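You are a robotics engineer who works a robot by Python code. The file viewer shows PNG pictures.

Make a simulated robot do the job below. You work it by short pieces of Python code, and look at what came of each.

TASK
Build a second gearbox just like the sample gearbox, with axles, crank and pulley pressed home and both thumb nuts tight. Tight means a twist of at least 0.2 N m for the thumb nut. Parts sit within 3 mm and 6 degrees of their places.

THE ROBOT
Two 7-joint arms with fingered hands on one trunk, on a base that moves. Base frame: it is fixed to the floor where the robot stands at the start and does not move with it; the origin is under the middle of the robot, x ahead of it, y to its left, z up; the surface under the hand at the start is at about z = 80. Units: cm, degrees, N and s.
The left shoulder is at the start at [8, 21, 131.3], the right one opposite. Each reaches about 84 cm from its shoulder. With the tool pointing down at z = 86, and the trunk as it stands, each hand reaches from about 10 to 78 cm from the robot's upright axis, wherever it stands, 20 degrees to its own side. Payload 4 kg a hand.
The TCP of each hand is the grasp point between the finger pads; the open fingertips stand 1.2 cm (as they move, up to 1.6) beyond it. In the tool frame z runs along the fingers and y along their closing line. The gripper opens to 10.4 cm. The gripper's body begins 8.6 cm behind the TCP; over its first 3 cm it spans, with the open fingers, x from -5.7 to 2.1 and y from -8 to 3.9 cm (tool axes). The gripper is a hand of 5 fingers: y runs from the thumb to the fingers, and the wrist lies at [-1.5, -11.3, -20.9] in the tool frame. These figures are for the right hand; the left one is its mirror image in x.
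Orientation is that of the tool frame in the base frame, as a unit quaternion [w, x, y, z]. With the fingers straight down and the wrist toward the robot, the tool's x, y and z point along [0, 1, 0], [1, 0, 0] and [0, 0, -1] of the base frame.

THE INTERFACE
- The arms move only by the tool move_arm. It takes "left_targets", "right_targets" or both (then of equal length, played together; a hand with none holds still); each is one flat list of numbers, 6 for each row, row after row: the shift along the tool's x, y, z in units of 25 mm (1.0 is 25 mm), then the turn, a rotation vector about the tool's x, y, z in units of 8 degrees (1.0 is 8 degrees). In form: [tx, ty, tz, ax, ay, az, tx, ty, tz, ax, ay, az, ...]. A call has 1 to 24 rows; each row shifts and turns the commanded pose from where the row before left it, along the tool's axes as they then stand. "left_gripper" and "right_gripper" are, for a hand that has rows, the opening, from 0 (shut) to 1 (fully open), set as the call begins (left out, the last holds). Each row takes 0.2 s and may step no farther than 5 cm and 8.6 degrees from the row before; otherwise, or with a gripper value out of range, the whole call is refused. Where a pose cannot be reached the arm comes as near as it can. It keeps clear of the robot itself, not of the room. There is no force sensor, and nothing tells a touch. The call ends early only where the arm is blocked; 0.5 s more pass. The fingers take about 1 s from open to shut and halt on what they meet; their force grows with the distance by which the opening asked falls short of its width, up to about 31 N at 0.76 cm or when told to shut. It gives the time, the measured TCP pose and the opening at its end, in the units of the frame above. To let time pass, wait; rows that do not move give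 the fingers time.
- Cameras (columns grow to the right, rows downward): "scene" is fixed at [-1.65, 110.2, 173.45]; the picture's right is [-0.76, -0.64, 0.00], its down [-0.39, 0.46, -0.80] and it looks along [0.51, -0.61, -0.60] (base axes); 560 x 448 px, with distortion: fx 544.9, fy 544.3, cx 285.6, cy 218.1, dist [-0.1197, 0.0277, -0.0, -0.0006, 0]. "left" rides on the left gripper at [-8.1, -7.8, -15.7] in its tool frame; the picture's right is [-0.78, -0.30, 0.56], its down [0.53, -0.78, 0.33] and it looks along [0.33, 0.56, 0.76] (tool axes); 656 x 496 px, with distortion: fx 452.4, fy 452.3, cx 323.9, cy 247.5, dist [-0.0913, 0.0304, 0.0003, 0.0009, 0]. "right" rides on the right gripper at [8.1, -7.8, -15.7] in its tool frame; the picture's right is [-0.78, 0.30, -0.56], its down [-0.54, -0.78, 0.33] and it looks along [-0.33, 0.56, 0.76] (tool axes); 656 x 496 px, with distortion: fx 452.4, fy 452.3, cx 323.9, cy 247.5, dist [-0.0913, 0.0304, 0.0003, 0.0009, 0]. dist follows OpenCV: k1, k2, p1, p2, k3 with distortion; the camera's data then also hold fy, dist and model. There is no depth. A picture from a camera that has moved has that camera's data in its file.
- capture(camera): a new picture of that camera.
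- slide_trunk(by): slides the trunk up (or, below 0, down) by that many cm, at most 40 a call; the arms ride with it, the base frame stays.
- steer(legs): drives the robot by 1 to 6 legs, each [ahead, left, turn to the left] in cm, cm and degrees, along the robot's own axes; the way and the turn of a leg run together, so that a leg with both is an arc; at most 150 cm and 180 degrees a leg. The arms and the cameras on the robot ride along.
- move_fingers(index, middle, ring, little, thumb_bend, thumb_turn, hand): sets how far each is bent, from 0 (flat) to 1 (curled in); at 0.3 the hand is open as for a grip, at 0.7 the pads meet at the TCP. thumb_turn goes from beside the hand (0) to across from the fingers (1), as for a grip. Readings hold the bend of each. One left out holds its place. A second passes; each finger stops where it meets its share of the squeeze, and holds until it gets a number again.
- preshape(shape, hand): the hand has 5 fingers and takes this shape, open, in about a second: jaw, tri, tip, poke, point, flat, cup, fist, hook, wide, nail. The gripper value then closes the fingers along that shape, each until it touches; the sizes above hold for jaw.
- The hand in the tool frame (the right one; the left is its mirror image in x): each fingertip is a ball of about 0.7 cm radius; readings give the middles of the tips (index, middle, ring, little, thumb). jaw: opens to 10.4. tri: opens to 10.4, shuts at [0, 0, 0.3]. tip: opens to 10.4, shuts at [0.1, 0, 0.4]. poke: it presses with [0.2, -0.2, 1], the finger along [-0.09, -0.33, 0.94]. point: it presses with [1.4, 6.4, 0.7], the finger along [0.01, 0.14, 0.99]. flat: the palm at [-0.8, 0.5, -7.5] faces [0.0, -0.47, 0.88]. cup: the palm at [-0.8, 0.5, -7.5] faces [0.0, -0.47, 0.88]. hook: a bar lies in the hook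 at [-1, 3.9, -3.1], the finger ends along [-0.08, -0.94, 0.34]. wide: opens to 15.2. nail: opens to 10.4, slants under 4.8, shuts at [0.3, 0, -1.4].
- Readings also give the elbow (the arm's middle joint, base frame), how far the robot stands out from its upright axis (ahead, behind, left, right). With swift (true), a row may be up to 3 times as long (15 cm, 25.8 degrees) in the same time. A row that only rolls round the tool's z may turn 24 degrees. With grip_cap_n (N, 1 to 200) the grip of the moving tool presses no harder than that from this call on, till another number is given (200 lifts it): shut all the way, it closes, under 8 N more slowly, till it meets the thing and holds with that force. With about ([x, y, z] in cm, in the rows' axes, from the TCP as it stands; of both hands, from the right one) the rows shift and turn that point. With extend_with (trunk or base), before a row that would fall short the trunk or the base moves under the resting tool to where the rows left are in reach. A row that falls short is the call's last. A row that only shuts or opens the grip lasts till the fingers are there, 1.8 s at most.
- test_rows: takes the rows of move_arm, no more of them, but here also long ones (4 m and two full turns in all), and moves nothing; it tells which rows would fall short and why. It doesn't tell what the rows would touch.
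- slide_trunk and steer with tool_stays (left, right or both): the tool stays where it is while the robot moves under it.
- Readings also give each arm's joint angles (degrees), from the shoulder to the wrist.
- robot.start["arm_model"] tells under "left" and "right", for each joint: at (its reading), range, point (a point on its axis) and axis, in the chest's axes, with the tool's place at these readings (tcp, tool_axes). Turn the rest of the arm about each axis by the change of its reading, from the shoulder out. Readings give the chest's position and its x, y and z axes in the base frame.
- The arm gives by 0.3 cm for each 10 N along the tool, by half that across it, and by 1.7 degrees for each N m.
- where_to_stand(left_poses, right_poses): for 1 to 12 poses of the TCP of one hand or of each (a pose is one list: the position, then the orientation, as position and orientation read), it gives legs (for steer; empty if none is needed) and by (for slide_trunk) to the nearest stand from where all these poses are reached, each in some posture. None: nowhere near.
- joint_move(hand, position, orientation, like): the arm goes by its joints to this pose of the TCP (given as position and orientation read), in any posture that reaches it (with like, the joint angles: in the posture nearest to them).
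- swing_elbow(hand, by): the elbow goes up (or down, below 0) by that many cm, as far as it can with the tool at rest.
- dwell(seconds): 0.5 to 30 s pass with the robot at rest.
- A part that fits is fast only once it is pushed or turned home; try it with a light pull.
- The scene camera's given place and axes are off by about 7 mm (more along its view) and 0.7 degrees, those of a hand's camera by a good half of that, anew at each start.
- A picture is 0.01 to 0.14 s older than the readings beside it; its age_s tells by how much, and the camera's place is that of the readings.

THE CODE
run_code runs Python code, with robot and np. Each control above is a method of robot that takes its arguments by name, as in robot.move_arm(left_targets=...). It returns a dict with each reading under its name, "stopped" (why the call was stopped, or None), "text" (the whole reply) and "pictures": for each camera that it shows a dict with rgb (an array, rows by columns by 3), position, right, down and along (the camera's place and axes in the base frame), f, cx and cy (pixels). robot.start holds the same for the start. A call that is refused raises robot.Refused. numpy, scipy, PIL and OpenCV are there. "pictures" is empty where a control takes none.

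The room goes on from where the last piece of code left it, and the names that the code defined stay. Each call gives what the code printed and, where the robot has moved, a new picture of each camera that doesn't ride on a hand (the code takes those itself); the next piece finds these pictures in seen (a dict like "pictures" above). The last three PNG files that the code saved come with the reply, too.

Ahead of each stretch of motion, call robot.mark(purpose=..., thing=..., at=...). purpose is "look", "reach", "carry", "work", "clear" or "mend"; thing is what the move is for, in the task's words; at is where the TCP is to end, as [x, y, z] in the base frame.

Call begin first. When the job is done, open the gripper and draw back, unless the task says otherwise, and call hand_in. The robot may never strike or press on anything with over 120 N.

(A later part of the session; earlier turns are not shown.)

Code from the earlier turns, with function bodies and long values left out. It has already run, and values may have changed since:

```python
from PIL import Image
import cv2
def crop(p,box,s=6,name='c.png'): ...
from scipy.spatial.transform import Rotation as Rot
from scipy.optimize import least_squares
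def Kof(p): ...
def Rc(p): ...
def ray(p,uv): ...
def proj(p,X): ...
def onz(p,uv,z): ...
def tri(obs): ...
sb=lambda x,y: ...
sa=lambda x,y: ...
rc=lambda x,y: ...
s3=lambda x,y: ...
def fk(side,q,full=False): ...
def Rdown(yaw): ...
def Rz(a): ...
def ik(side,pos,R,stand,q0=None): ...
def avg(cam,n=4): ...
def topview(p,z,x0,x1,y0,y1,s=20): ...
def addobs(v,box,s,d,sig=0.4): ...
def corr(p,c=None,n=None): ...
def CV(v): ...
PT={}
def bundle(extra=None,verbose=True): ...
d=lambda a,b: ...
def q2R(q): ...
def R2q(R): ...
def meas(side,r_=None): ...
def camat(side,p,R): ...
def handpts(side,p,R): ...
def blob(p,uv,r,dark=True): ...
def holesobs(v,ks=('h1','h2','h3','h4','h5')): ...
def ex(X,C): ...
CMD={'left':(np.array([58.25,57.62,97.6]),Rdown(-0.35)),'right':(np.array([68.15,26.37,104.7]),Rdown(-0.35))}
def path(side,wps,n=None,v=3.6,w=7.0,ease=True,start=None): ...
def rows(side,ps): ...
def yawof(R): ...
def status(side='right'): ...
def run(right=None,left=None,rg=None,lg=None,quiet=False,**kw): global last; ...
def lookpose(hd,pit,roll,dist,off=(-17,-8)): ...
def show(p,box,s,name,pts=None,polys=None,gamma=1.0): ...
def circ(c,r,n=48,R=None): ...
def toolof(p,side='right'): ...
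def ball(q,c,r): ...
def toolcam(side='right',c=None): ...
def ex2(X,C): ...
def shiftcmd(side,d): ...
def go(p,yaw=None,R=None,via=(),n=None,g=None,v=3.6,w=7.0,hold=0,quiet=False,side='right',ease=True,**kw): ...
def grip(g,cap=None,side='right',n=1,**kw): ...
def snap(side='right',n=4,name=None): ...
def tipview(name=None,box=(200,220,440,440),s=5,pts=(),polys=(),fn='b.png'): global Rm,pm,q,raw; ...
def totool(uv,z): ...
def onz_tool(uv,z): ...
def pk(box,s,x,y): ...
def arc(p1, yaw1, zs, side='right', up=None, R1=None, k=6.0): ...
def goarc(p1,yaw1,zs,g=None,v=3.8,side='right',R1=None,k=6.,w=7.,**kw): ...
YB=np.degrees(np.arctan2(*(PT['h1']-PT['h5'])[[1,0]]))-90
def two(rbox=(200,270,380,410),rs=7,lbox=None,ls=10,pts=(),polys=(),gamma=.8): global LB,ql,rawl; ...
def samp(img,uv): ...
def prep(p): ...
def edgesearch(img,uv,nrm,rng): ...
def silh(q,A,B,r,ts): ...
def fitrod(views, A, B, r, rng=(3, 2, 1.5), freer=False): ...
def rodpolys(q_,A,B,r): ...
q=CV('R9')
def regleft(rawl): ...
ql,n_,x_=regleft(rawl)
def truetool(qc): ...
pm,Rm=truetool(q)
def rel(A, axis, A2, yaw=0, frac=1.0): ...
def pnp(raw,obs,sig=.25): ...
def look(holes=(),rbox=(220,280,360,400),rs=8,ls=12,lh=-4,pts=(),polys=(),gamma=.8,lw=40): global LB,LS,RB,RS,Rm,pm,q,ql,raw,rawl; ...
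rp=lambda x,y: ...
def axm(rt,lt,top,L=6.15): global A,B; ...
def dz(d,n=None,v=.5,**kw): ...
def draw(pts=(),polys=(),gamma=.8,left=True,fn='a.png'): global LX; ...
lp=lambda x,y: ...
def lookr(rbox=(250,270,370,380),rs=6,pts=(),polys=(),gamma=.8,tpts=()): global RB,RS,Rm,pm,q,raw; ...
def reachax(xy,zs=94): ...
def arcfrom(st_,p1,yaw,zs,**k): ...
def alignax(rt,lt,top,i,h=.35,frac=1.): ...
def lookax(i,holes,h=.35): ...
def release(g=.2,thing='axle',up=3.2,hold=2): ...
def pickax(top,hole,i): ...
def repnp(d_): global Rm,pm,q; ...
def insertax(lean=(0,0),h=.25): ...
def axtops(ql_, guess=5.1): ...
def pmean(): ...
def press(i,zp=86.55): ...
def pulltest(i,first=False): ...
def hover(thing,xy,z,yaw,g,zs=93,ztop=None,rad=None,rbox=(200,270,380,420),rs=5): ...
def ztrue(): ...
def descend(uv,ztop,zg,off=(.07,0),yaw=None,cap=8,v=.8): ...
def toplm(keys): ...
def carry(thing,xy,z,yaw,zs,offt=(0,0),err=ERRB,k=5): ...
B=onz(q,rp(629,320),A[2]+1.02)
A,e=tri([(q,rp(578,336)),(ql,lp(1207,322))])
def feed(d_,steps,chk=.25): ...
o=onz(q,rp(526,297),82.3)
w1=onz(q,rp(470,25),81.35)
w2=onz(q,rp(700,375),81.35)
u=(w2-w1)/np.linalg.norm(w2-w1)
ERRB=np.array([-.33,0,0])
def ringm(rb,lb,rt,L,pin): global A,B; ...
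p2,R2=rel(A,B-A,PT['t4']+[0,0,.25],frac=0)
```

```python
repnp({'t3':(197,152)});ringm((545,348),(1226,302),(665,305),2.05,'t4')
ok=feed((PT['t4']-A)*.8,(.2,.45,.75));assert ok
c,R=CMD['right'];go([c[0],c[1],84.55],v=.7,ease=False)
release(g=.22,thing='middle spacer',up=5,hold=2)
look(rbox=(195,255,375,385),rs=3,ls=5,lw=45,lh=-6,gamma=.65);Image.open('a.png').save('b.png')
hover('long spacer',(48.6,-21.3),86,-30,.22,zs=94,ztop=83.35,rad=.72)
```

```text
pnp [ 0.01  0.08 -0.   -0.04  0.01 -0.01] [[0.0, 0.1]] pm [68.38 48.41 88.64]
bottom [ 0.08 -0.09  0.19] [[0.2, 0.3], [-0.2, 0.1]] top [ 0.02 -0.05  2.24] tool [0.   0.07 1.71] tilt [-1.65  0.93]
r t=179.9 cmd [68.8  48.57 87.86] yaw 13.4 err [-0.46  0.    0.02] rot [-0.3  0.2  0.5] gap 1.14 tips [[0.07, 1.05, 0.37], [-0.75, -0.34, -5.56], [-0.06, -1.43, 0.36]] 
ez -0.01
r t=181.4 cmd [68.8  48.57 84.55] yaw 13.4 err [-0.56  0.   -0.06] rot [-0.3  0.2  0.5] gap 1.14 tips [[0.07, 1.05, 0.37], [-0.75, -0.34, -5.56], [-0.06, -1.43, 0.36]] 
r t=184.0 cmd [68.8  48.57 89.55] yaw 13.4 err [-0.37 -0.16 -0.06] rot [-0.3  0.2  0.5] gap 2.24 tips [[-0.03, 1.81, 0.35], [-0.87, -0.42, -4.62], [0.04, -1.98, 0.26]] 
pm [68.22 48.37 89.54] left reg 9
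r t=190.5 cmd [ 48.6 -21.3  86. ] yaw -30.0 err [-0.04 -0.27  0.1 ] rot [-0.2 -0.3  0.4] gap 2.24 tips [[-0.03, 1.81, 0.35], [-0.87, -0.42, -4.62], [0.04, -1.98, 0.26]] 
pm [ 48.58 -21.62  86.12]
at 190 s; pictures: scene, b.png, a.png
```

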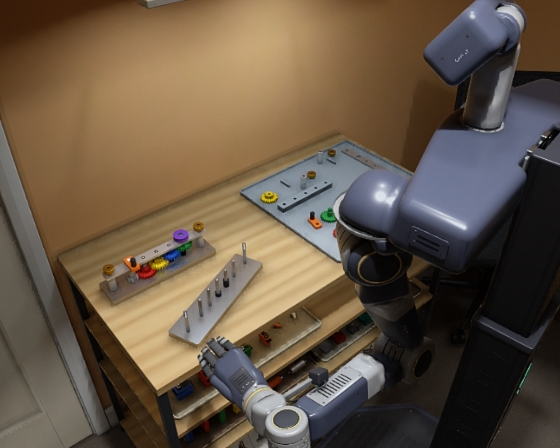

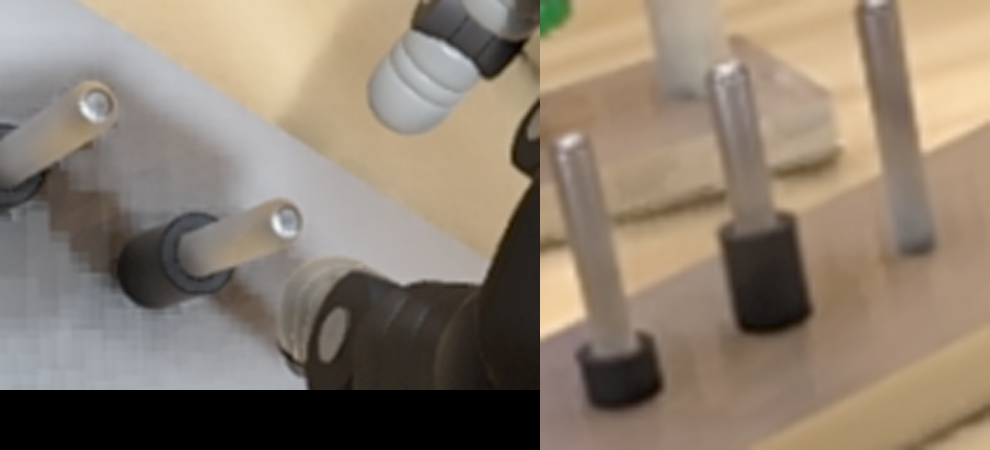

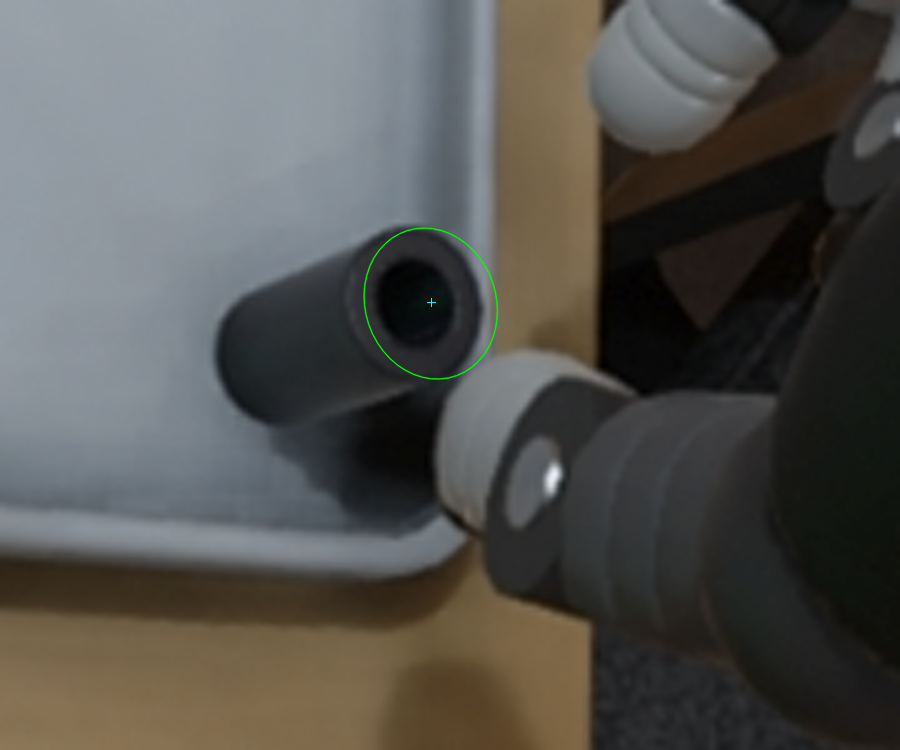

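```python
print(onz(q,rp(415,301),83.3),onz(q,rp(275,356),80.25));RT1=q
show(q,(0,0,656,496),1.6,'b.png',gamma=.7)
descend((415,301),83.3,83.05)
ERRB=np.array([-.42,0,0])
carry('long spacer',PT['h5'],86.75+.8+2.8,YB,94,(.0,0.05),err=ERRB,k=4)
look(rbox=(185,265,365,395),rs=5,ls=12,lw=26,lh=-2.5,pts=[PT['t%d'%i] for i in (4,5)],gamma=.65)
```

```text
[ 48.63 -21.15  83.3 ] [ 48.63 -21.15  80.25]
obj tool [ 0.45 -0.22  2.77] world [ 48.62 -21.13  83.35]
r t=191.5 cmd [ 48.6  -20.86  82.98] yaw -30.0 err [ 0.09 -0.33  0.11] rot [-0.  -0.2  0.4] gap 2.24 tips [[-0.03, 1.81, 0.35], [-0.87, -0.42, -4.62], [0.04, -1.98, 0.26]] 
r t=192.8 cmd [ 48.6  -20.86  82.98] yaw -30.0 err [ 0.08 -0.35  0.16] rot [-0.2 -0.3  0.4] gap 1.11 tips [[0.22, 1.18, 0.38], [-0.9, -0.26, -5.1], [0.02, -1.25, 0.25]] 
r t=199.4 cmd [69.57 45.   90.35] yaw 13.4 err [-0.43  0.13 -0.06] rot [-0.2 -0.1  0.1] gap 0.79 tips [[0.06, 1.19, 0.36], [-0.84, -0.25, -5.79], [0.02, -1.25, 0.25]] 
pm [69.11 45.08 90.27] left reg 10
at 199 s; pictures: scene, b.png, a.png
```

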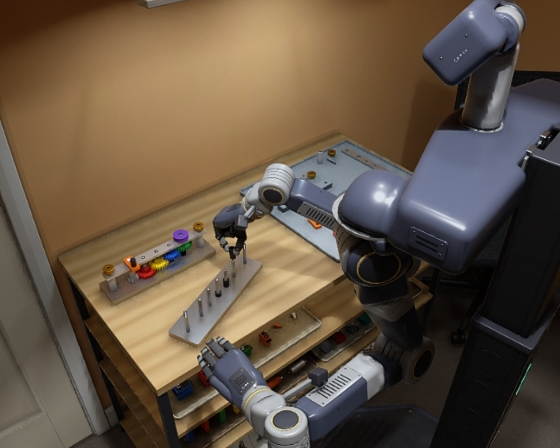

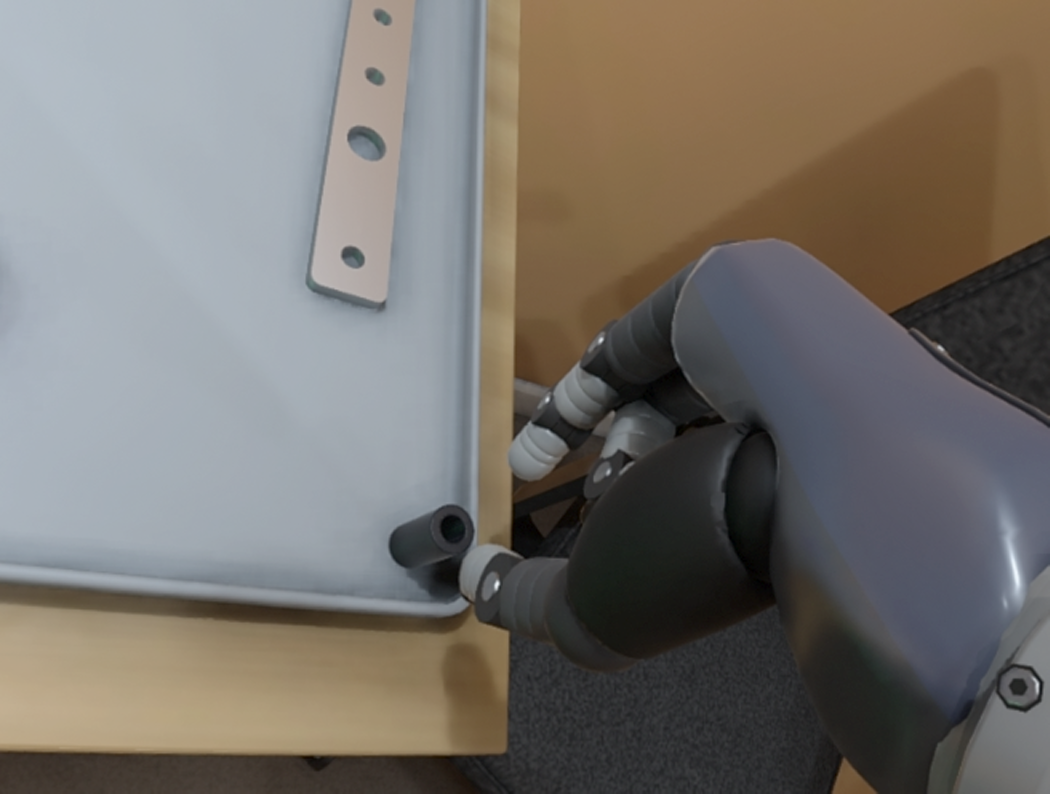

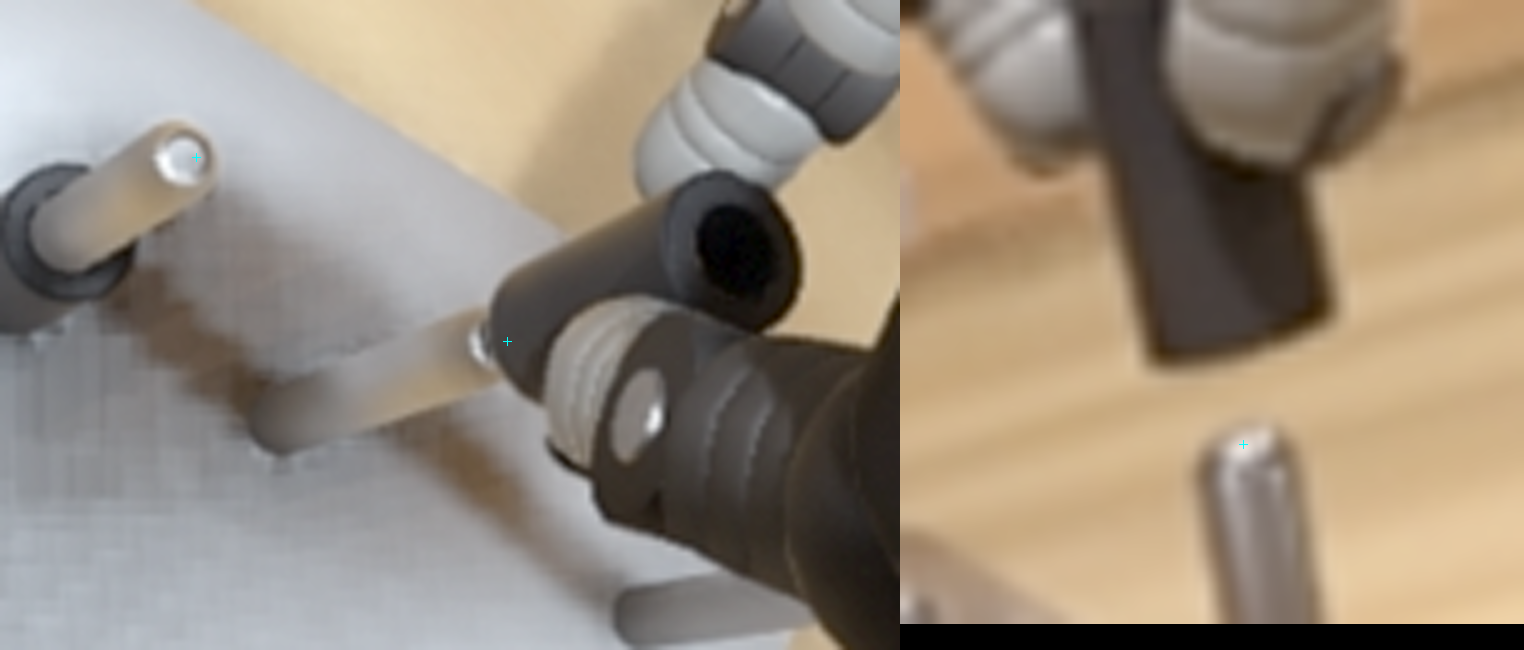

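```python
repnp({'t4':(184,157),'t5':(496,339)});ringm((553,330),(1244,340),(733,251),3.05,'t5')
p2,R2=rel(A,B-A,PT['t5']+[0,0,.25],frac=1);go(p2,R=R2,n=2)
look(rbox=(185,265,365,395),rs=5,ls=12,lw=26,lh=-2.5,pts=[PT['t%d'%i] for i in (4,5)],gamma=.65)
```

```text
pnp [ 0.09  0.    0.   -0.01  0.05  0.01] [[0.1, -0.2], [-0.0, 0.2]] pm [69.16 45.   90.32]
bottom [ 0.09 -0.19  0.77] [[0.1, 0.3], [-0.2, 0.0]] top [ 0.18 -0.12  3.82] tool [-0.2   0.07  2.8 ] tilt [1.72 1.37]
r t=200.3 cmd [69.39 45.12 89.83] yaw 13.4 err [-0.34  0.09 -0.11] rot [-0.   0.1  0.2] gap 0.79 tips [[0.06, 1.19, 0.36], [-0.84, -0.25, -5.79], [0.02, -1.25, 0.25]] 
pm [69.12 45.27 89.67] left reg 10
at 200 s; pictures: scene, a.png
```

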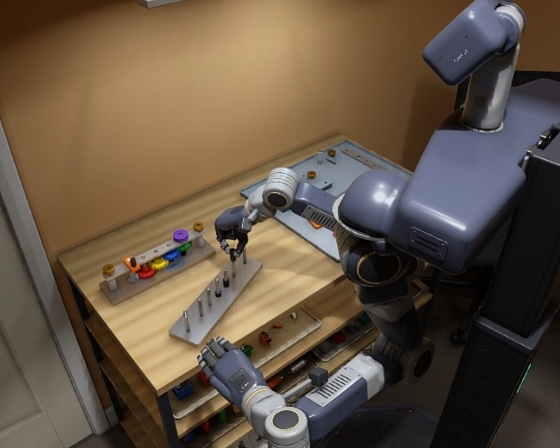

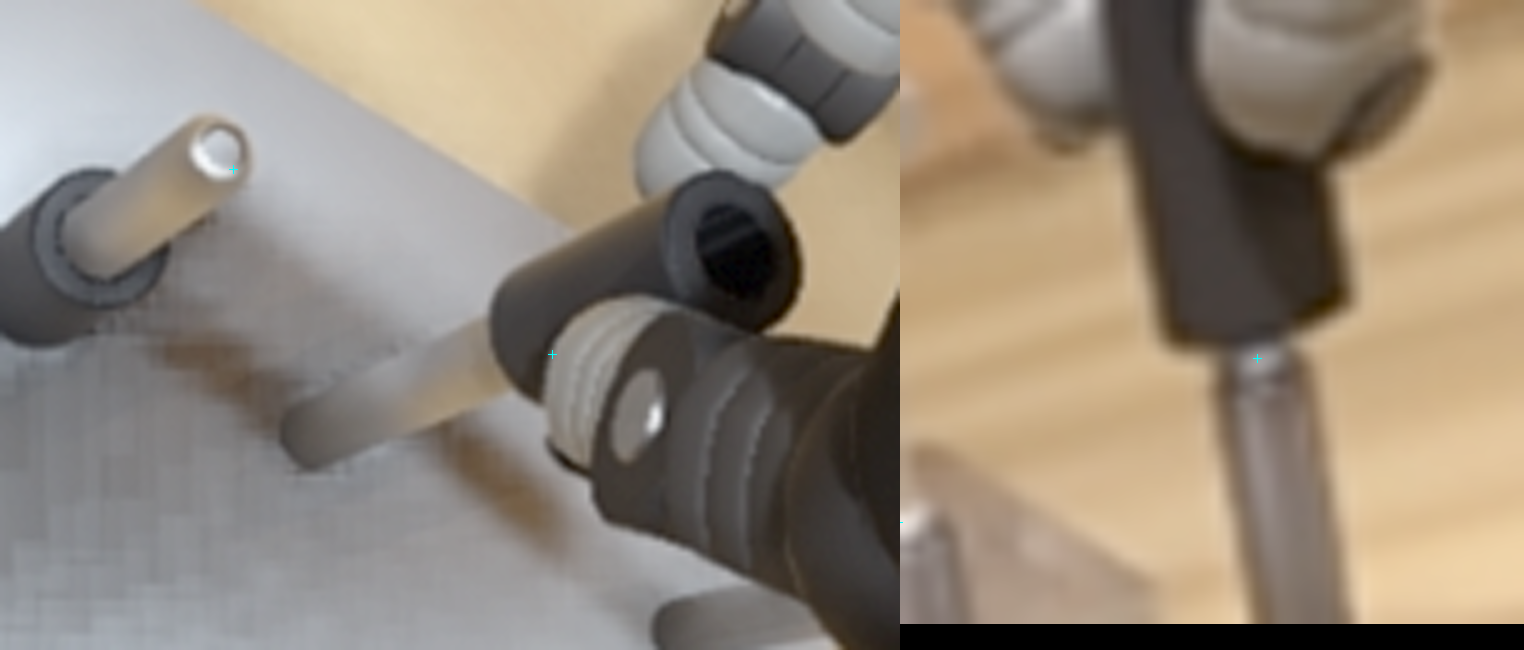

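```python
repnp({'t4':(219,150)});ringm((553,330),(1260,326),(733,251),3.05,'t5')
ok=feed((PT['t5']-A)*.8,(.2,.45,.75));assert ok
c,R=CMD['right'];go([c[0],c[1],84.75],v=.9,ease=False)
release(g=.24,thing='long spacer',up=5.5,hold=2)
look(rbox=(195,255,375,385),rs=3,ls=5,lw=45,lh=-6,gamma=.65);Image.open('a.png').save('b.png')
hover('white pinion',(52.4,7.1),89.0,0,.24,zs=94,ztop=86.6,rad=.68,rbox=(190,280,350,400),rs=7)
```

```text
pnp [ 0.11  0.15  0.01 -0.05  0.05 -0.01] [[0.1, 0.1]] pm [69.07 45.07 89.68]
bottom [ 0.01 -0.04  0.24] [[0.3, 0.6], [-0.4, 0.1]] top [ 0.01 -0.02  3.29] tool [-0.16  0.01  2.69] tilt [-0.02  0.47]
r t=201.4 cmd [69.38 45.15 89.08] yaw 13.4 err [-0.3   0.1  -0.21] rot [-0.4  0.   0.2] gap 0.89 tips [[0.13, 1.15, 0.36], [-0.84, -0.25, -5.79], [0.07, -1.24, 0.3]] 
ez -0.13
r t=202.8 cmd [69.38 45.15 84.75] yaw 13.4 err [-0.41 -0.01 -0.14] rot [-0.2  0.1  0.1] gap 0.9 tips [[0.13, 1.15, 0.36], [-0.84, -0.25, -5.79], [0.07, -1.24, 0.3]] 
r t=205.3 cmd [69.38 45.15 90.25] yaw 13.4 err [-0.5   0.01 -0.14] rot [-0.2  0.1  0.1] gap 2.4 tips [[0.02, 1.85, 0.41], [-0.75, -0.41, -4.74], [-0.01, -2.11, 0.27]] 
pm [68.81 45.12 90.04] left reg 10
r t=209.6 cmd [52.4  7.1 89. ] yaw 0.0 err [ 0.03 -0.14 -0.07] rot [-0.2 -0.2  0.5] gap 2.4 tips [[0.02, 1.85, 0.41], [-0.75, -0.41, -4.74], [-0.01, -2.11, 0.27]] 
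pm [52.47  6.74 88.81]
at 210 s; pictures: scene, b.png, a.png
```

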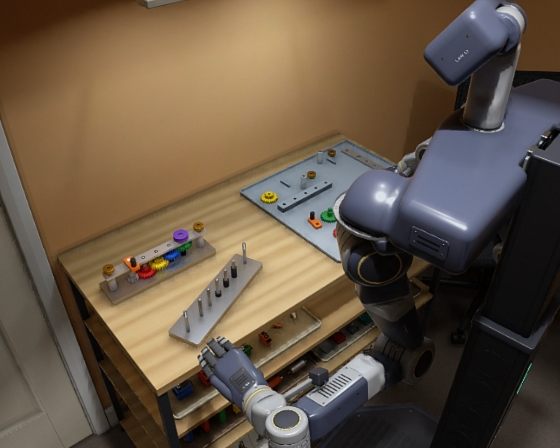

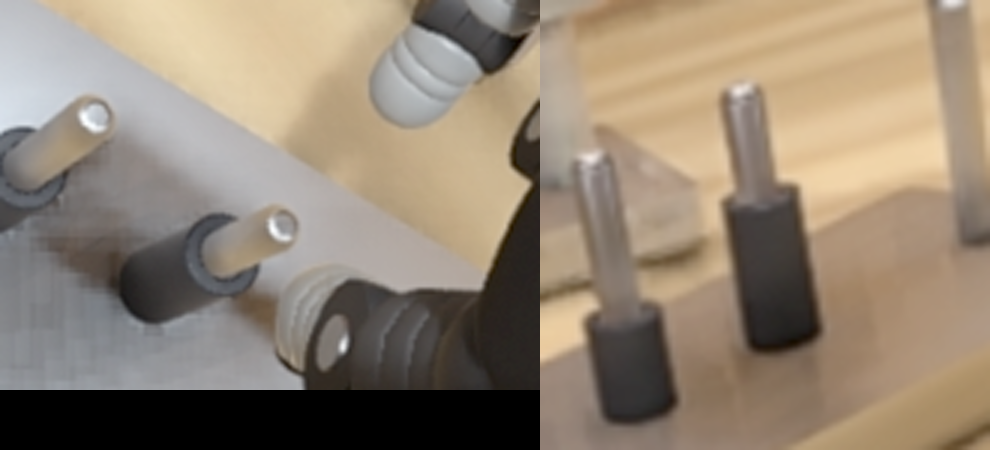

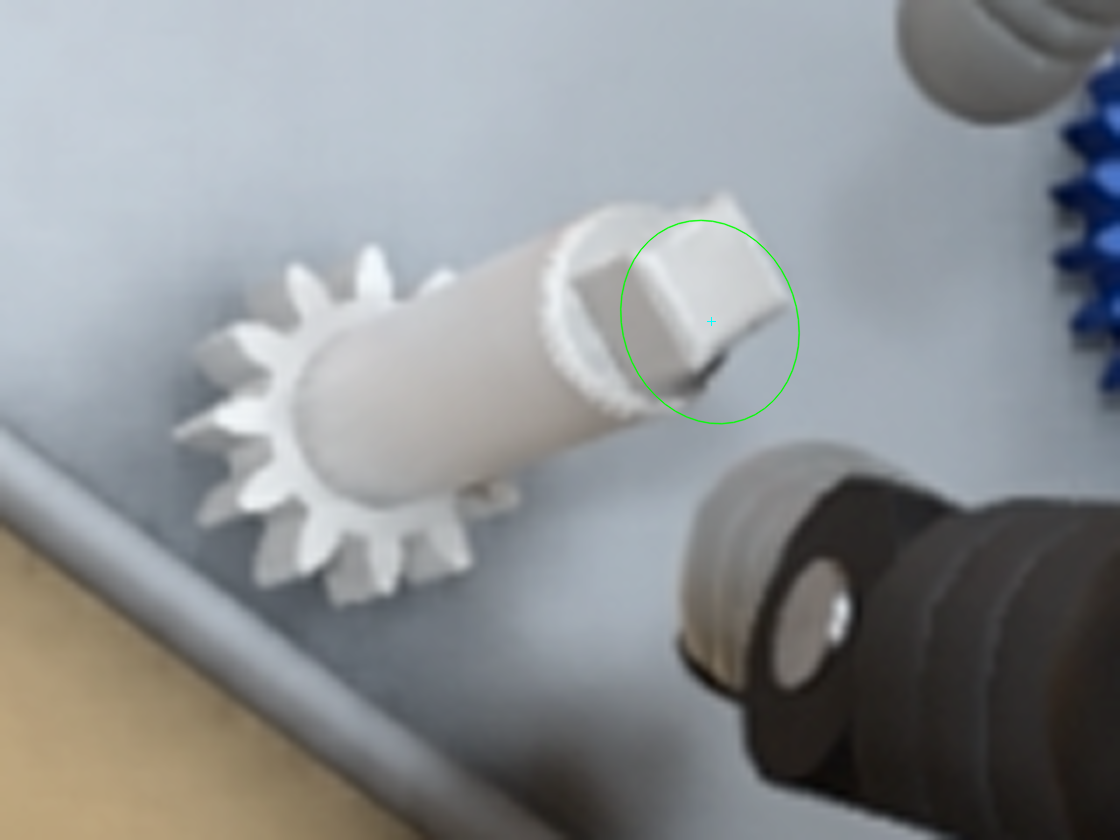

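```python
def gearpoly(c,N,ph,R=None):
    rp_=.1*N;ra=rp_+.2;rf=rp_-.25;pts=[]
    for k in range(N):
        a=np.radians(ph)+2*np.pi*k/N
        for r_,w in ((rf,.17),(rp_-.1,.165),(rp_,.14),(ra,.05),(ra,-.05),(rp_,-.14),(rp_-.1,-.165),(rf,-.17)): pts.append([r_*np.cos(a-w/r_),r_*np.sin(a-w/r_),0])
    pts=np.array(pts+pts[:1]);return np.array(c)+(pts if R is None else pts@R.T)
def sqpoly(c,s,ph): return np.array(c)+np.array([[s/2**.5*np.cos(np.radians(ph+45+90*k)),s/2**.5*np.sin(np.radians(ph+45+90*k)),0] for k in range(5)])
def fitteeth(q_,uvs,z,N,freer=False):
    X=np.array([onz(q_,uv,z) for uv in uvs])[:,:2]
    s=least_squares(lambda x:np.r_[np.linalg.norm(X-x[:2],axis=1)-x[2],(x[2]-.1*(N+2))*(.01 if freer else 3)],np.r_[X.mean(0)+(q_['position'][:2]-X.mean(0))*-.03,.1*(N+2)])
    a=np.arctan2(*(X-s.x[:2]).T[::-1]);m=np.exp(1j*N*a).mean();return np.r_[s.x[:2],z],np.degrees(np.angle(m))/N,s.x[2],abs(m)
def sqfit(q_,uvs,z):
    X=np.array([onz(q_,uv,z) for uv in uvs]);c=X.mean(0);a=np.arctan2(*(X-c)[:,[1,0]].T);return c,(np.degrees(np.angle(np.exp(4j*a).mean()))/4)%90-45,np.linalg.norm(X-c,axis=1).mean()*2**.5
c1,sq,sd=sqfit(q,[rp(*u) for u in [(640,252),(724,192),(794,304),(703,372)]],86.6);print('square',c1,sq,sd)
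c0,ph,rr,m=fitteeth(q,[rp(*u) for u in [(372,243),(294,262),(231,331),(217,416),(243,505),(305,570),(385,592),(470,567)]],81.05,12,True);print('gear',c0,ph,rr,m)
draw(polys=[gearpoly(c0,12,ph),gearpoly(c0-[0,0,.8],12,ph),sqpoly(c1,sd,sq),circ(c0,.72),circ(c0+[0,0,4.7],.72)],left=False)
# sample, seen from above
ys=np.degrees(np.arctan2(*(PT['SnutL']-PT['SnutR'])[[1,0]]))-90;print('sample yaw',ys)
def planview(q_,z,c,yaw,w,h,s):
    u=np.arange(w/2,-w/2,-1/s);v=np.arange(h/2,-h/2,-1/s);Vv,U=np.meshgrid(v,u,indexing='ij');X=np.c_[Vv.ravel(),U.ravel(),0*U.ravel()]@Rz(yaw).T+[c[0],c[1],z]
    uv=proj(q_,X).reshape(U.shape+(2,)).astype(np.float32);return cv2.remap(q_['rgb'],uv[...,0],uv[...,1],cv2.INTER_CUBIC)
ims=[]
for k in range(4):
    a=planview(CV('L1'),81.62+.8+1.03*k,PT['Sax3']+(PT['Sax2']-PT['Sax3'])*(1-k),ys,7,7,50);cv2.drawMarker(a,(175,175),(255,255,255),0,350,1);ims.append(a)
Image.fromarray(np.hstack(ims)).save('b.png')
```

```text
square [52.67  7.18 86.6 ] -30.707968506676224 0.867418307318219
gear [52.76  7.12 81.05] -1.3604262225711408 1.414265322948274 0.9694342331522058
sample yaw -10.130222094810932
at 210 s; pictures: a.png, b.png
```

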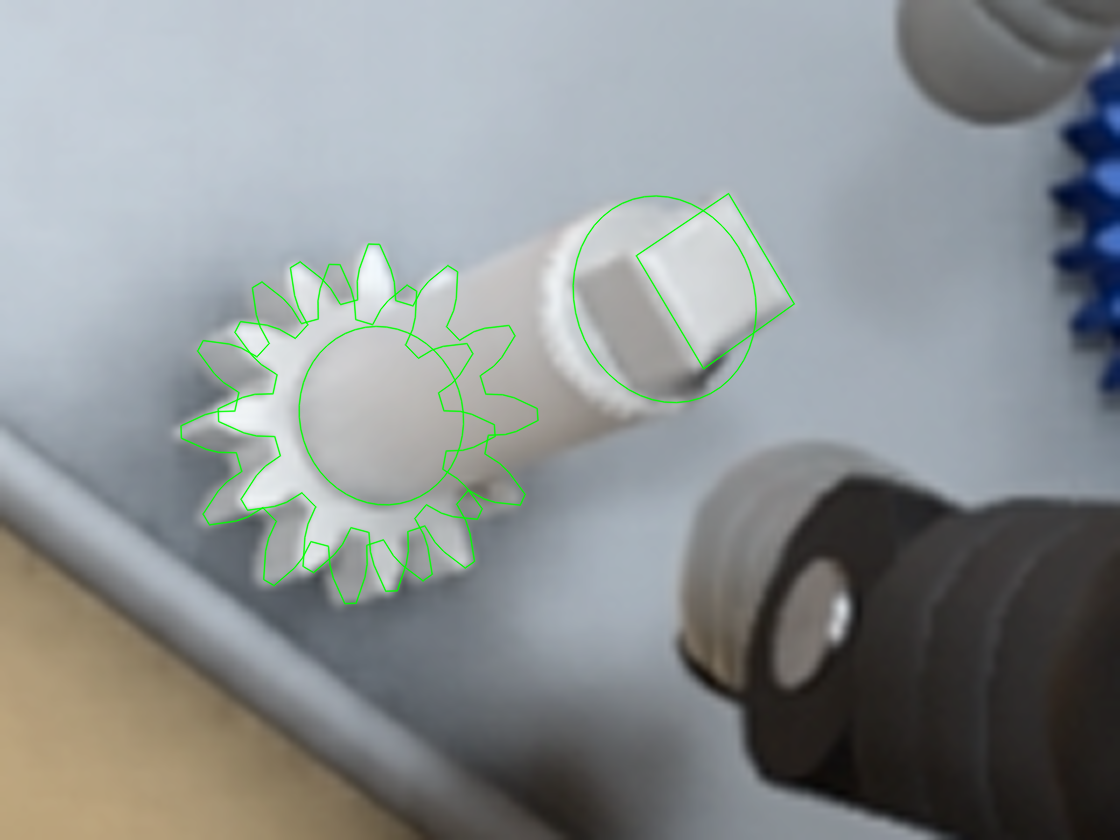

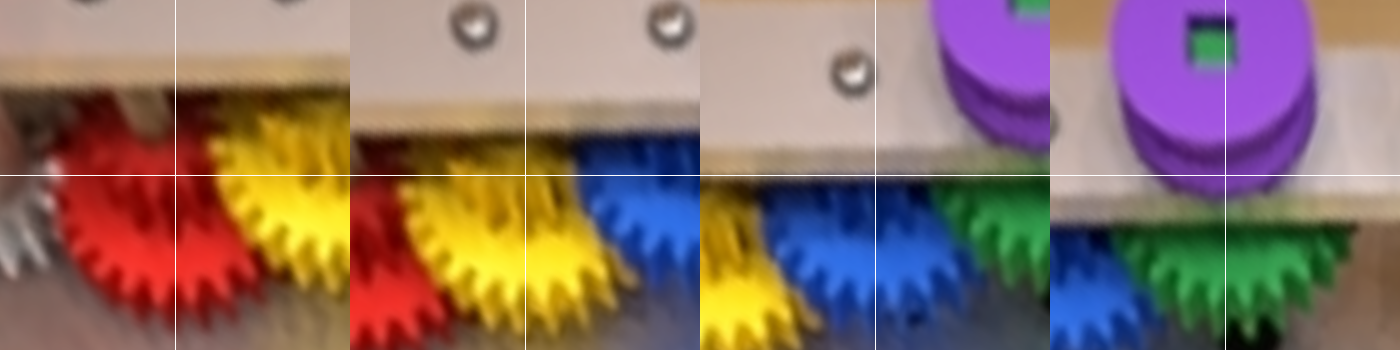

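```python
uv=proj(q,[c0[0]-.03,c0[1]+.02,84.7])[0];RBs=RB
def descendw(X,zg,off=(.07,0),yaw=None,cap=8,v=.9,close=True):
    # X: the thing's axis in the world as seen in the last right picture
    zt=ztrue();c,R=CMD['right'];t=onz_tool(proj(q,X)[0],zt-X[2]);print('obj tool',t)
    R2=R if yaw is None else Rdown(yaw)
    p=c+R@[t[0],t[1],0]-R2@[off[0],off[1],0];p[2]=zg+c[2]-zt
    n=max(3,int(np.ceil((c[2]-p[2])/v)),int(np.ceil(np.degrees(Rot.from_matrix(R.T@R2).magnitude())/5)))
    ps=[(c+(p-c)*[min(1,2*f),min(1,2*f),f],R@Rot.from_rotvec(min(1,1.5*f)*Rot.from_matrix(R.T@R2).as_rotvec()).as_matrix()) for f in np.arange(1,n+1)/n]
    run(right=ps)
    if close: grip(0,cap=cap)
descendw(np.array([c0[0]-.04,c0[1]+.03,84.7]),85.05,yaw=-15,cap=10)
lookr(rbox=(230,270,390,400),rs=4);Image.open('a.png').save('b.png')
ERRB=np.array([-.33,.05,0])
carry('white pinion',PT['h1'],92.3,29.4,95.5,(.0,0.05),err=ERRB,k=4)
look(rbox=(190,270,390,420),rs=5,ls=10,lw=32,lh=-4.3,pts=[PT['t%d'%i] for i in (1,2)]+[PT['h1'],PT['h2']],gamma=.9)
```

```text
obj tool [0.37 0.31 4.21]
r t=211.0 cmd [52.69  7.41 85.14] yaw -15.0 err [-0.15 -0.13  0.08] rot [-0.   0.3  0.2] gap 2.4 tips [[0.02, 1.85, 0.41], [-0.75, -0.41, -4.74], [-0.01, -2.11, 0.27]] 
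r t=212.5 cmd [52.69  7.41 85.14] yaw -15.0 err [-0.14 -0.12  0.11] rot [-0.   0.3  0.3] gap 0.95 tips [[0.05, 1.1, 0.44], [-0.88, -0.39, -5.32], [0.05, -1.28, 0.31]] 
pm [52.58  7.27 85.19]
r t=217.5 cmd [66.13 58.94 92.3 ] yaw 29.4 err [-0.47  0.05  0.13] rot [-0.1 -0.1  0.2] gap 0.94 tips [[0.05, 1.1, 0.44], [-0.78, -0.17, -5.93], [0.05, -1.28, 0.31]] 
pm [65.64 58.96 92.35] left reg 10
at 218 s; pictures: scene, b.png, a.png
```

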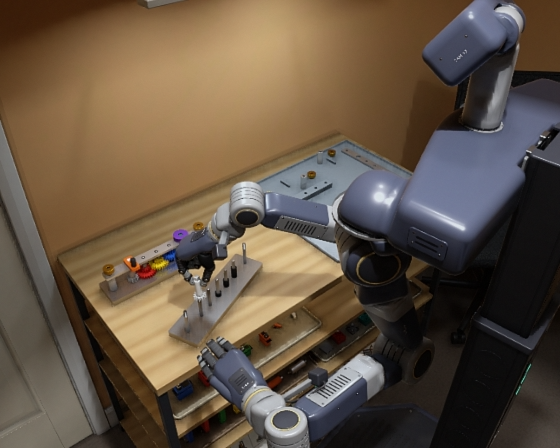

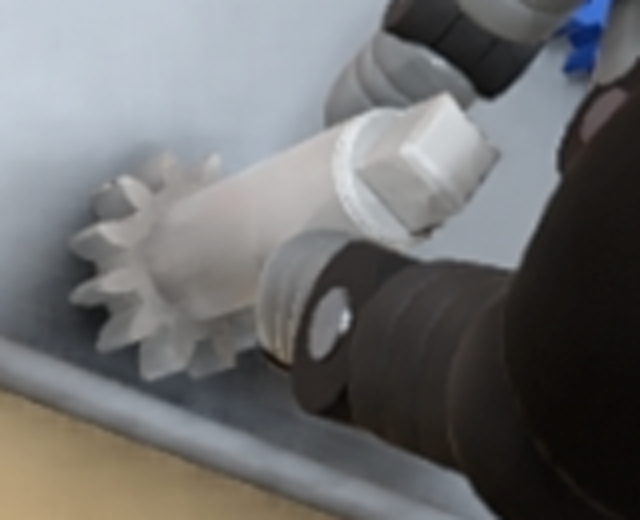

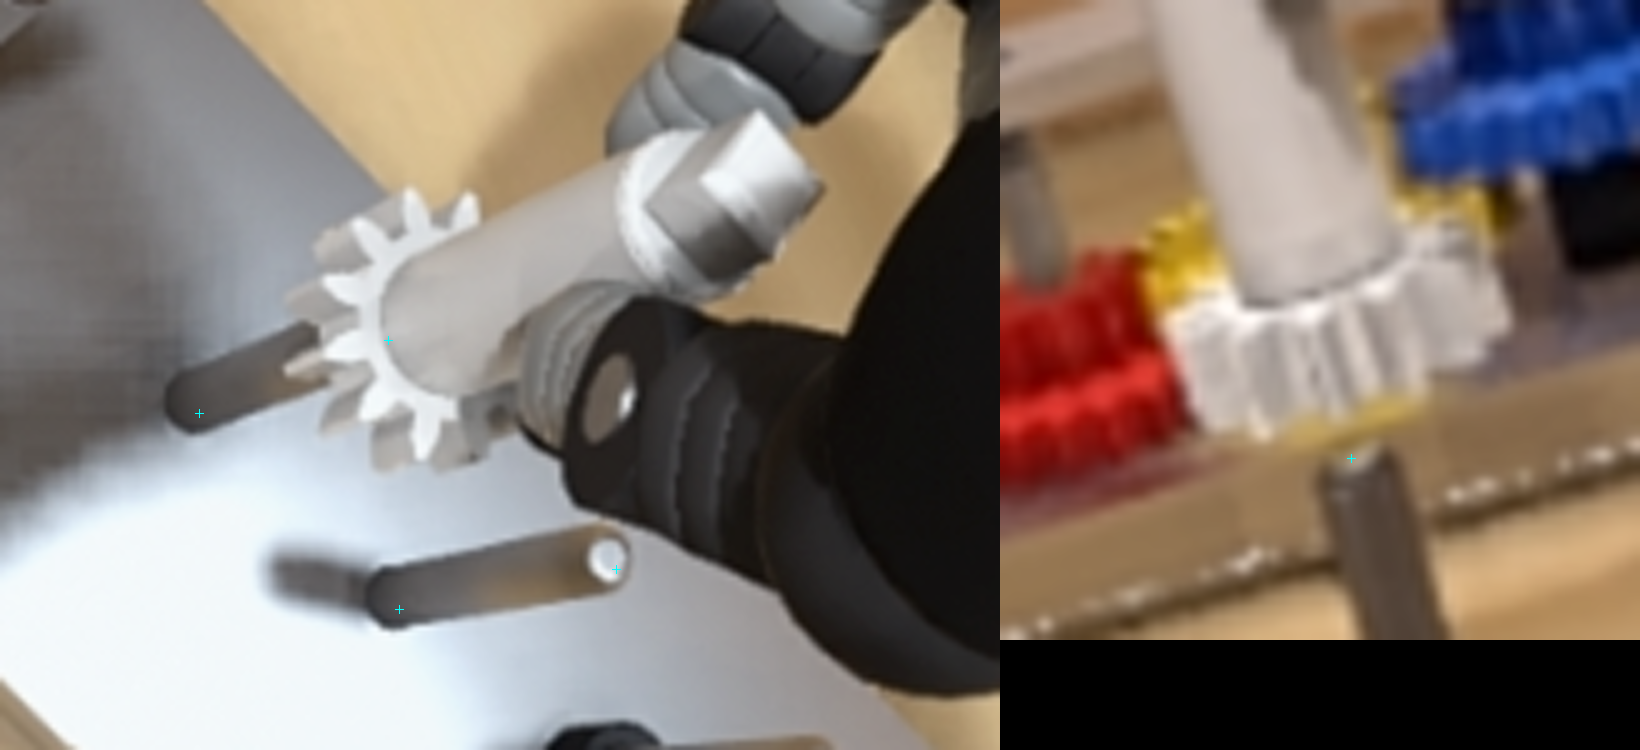

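```python
repnp({'t2':(609,559),'h2':(394,599),'h1':(193,404)})
WT=[(471,193),(408,187),(353,220),(323,282),(325,353),(362,420),(421,460)];WS=[(701,179),(761,108),(824,186),(770,258)]
def whitem(lc):
    global A,B,ph
    c0,ph,rr,m=fitteeth(q,[rp(*u) for u in WT],pm[2]-4.1,12);G,e=tri([(q,proj(q,c0)[0]),(ql,lp(*lc))])
    c0,ph,rr,m=fitteeth(q,[rp(*u) for u in WT],G[2],12);B,sq,sd=sqfit(q,[rp(*u) for u in WS],G[2]+5.55)
    A=c0-(B-c0)*.8/5.55;print(e,'bottom',A-PT['t1'],'top',B-PT['t1'],'tool',Rm.T@(A-pm),'ph',ph,'sq',sq,sd,'tilt',np.degrees((B-A)[:2]/6.35));return c0
c0=whitem((1323,272))
draw(polys=[gearpoly(c0,12,ph),circ(c0,.72),circ(A,1.4)],gamma=.9);Image.open('a.png').save('b.png')
```

```text
pnp [ 0.05  0.08 -0.01 -0.07  0.04 -0.  ] [[0.0, 0.0], [-0.1, 0.1], [0.1, -0.1]] pm [65.64 58.84 92.36]
[[0.2, 0.5], [-0.3, 0.1]] bottom [-0.25 -0.14  0.94] top [-0.31  0.03  7.29] tool [ 0.05 -0.03  4.69] ph 11.170632417491992 sq 10.23045701772498 0.8663885302166469 tilt [-0.57  1.6 ]
at 218 s; pictures: a.png, b.png
```

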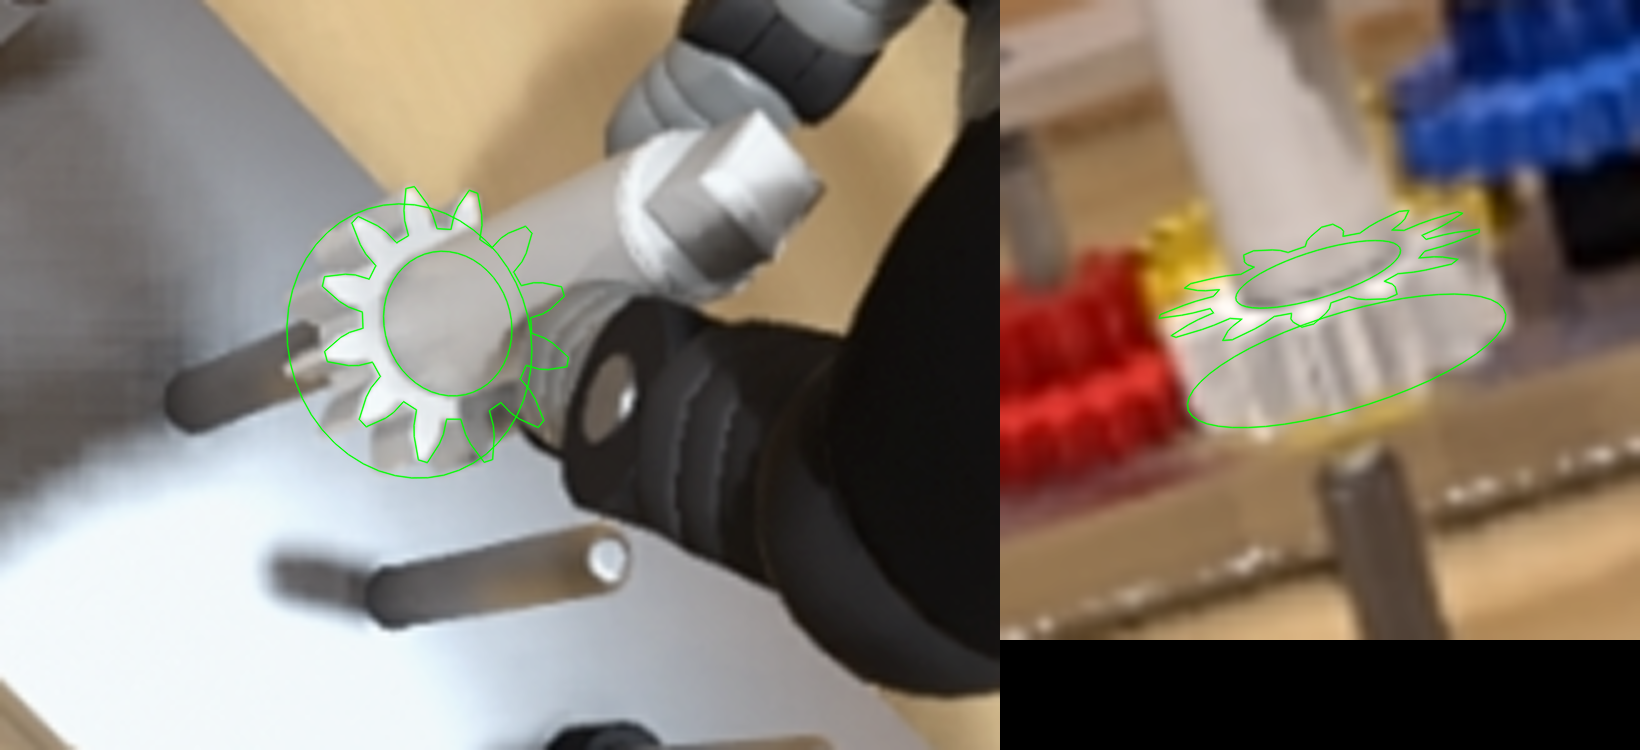

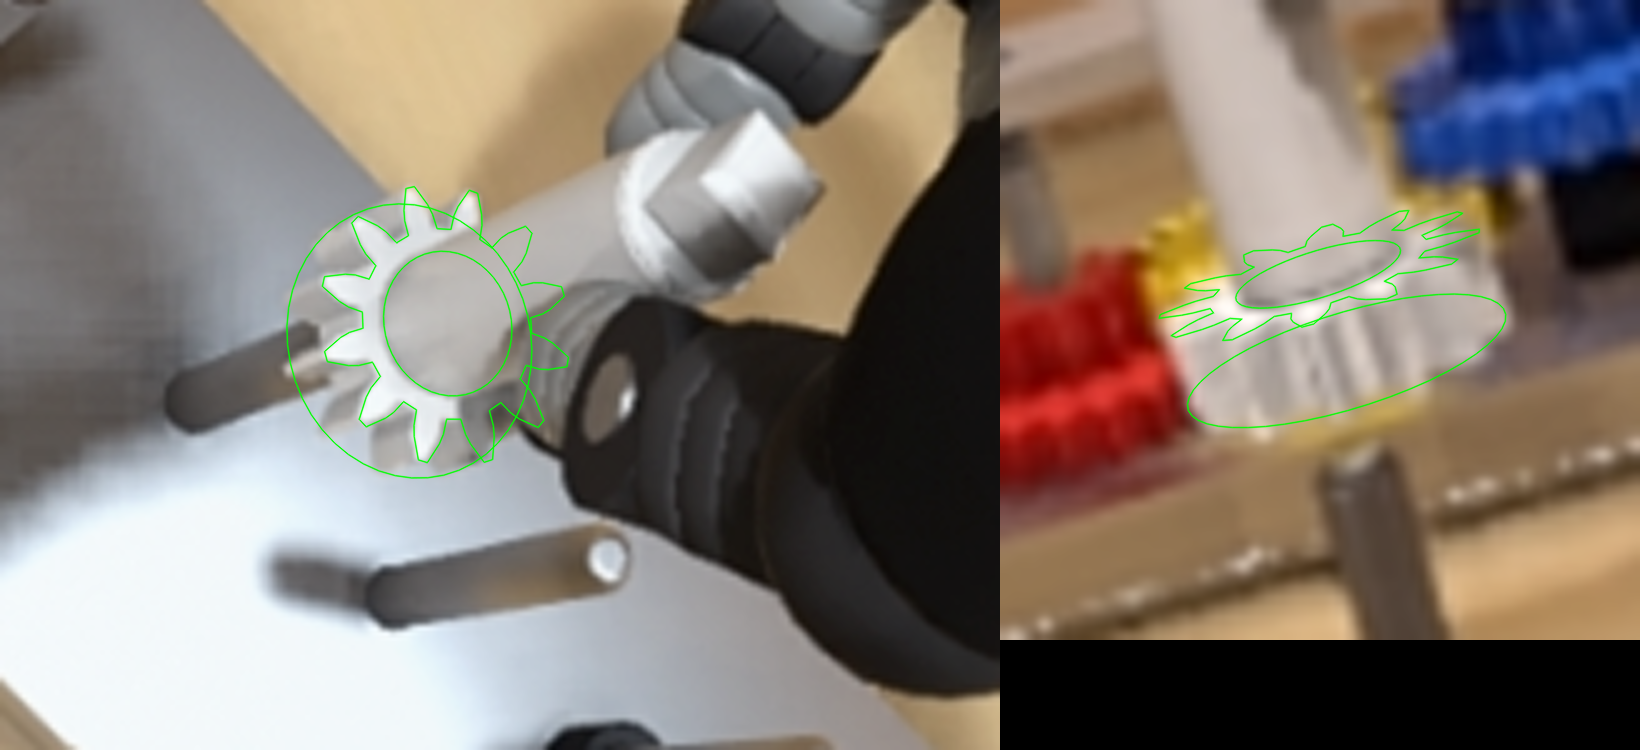

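```python
def hold(A,B,ph=0):
    global HA,HB,HPH
    HA=Rm.T@(A-pm);HB=Rm.T@(B-pm);HPH=ph-yawof(Rm)
def held(): return pm+Rm@HA,pm+Rm@HB,HPH+yawof(Rm)
hold(A,B,ph)
p2,R2=rel(A,B-A,PT['t1']+[0,0,.25],yaw=YB-10.8);go(p2,R=R2,n=2)
look(rbox=(210,295,330,400),rs=6,ls=10,lw=25,lh=-4.6,gamma=.9)
A,B,ph=held();c0=A+(B-A)*.8/6.35;print(A-PT['t1'])
draw(pts=[PT['t2'],PT['h1'],PT['h2']],polys=[gearpoly(c0,12,ph),circ(A,1.4)],gamma=.9)
```

```text
r t=218.2 cmd [66.43 58.96 91.61] yaw 32.0 err [-0.52 -0.03  0.09] rot [0.2 0.1 0.2] gap 0.94 tips [[0.05, 1.1, 0.44], [-0.78, -0.17, -5.93], [0.05, -1.28, 0.31]] 
pm [65.87 58.86 91.61] left reg 10
[-0.09  0.01  0.19]
at 218 s; pictures: scene, a.png
```

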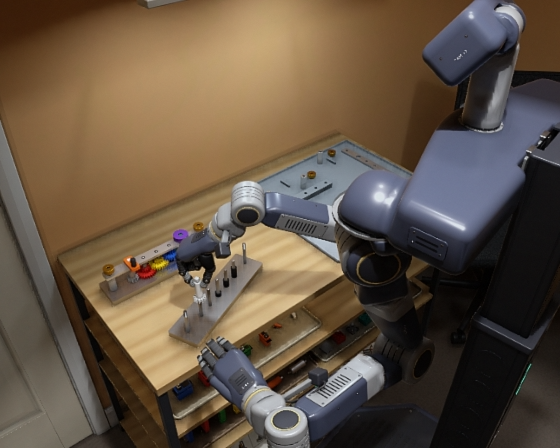

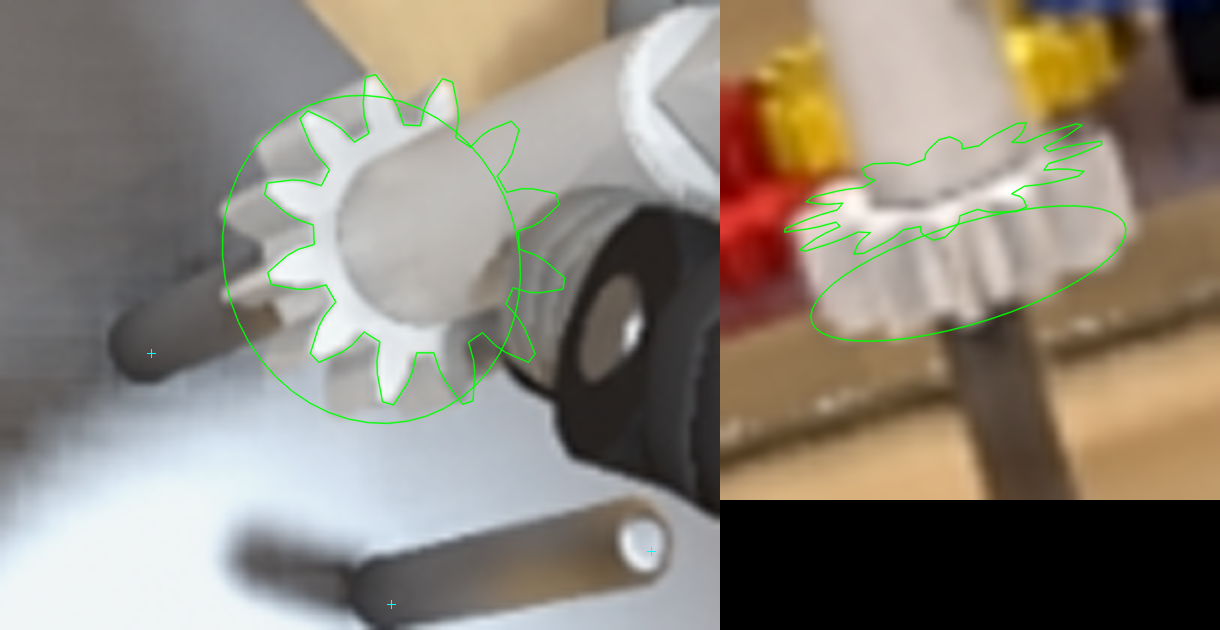

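```python
repnp({'t2':(643,543),'h2':(386,594),'h1':(144,346)});A,B,ph=held();print(A-PT['t1'])
ok=feed((PT['t1']-A)*.8,(.2,.45,.75));assert ok
c,R=CMD['right'];go([c[0],c[1],86.3],v=.9,ease=False)
look(rbox=(210,270,390,420),rs=4,ls=8,lw=36,lh=-3,gamma=.9)
A,B,ph=held();print(A-PT['h1'],ph)
draw(polys=[gearpoly(PT['h1']+[0,0,.8],12,YB),circ(PT['h1'],1.4)],gamma=.9)
```

```text
pnp [ 0.05  0.04 -0.02 -0.06  0.03 -0.01] [[0.1, -0.1], [-0.2, 0.4], [0.1, -0.1]] pm [65.88 58.78 91.64]
[-0.08 -0.08  0.22]
r t=219.4 cmd [66.5  59.02 90.86] yaw 32.0 err [-0.52 -0.04  0.08] rot [-0.   0.1  0.6] gap 0.94 tips [[0.05, 1.1, 0.44], [-0.78, -0.17, -5.93], [0.05, -1.28, 0.31]] 
ez 0.08
r t=221.0 cmd [66.5  59.02 86.3 ] yaw 32.0 err [-0.71 -0.13  0.15] rot [ 0.1 -0.   0.7] gap 0.94 tips [[0.17, 1.03, 0.44], [-0.78, -0.17, -5.93], [0.1, -1.33, 0.34]] 
pm [65.95 58.88 86.31] left reg 10
[-0.02  0.03  0.01] 14.23519131173498
at 221 s; pictures: scene, a.png
```

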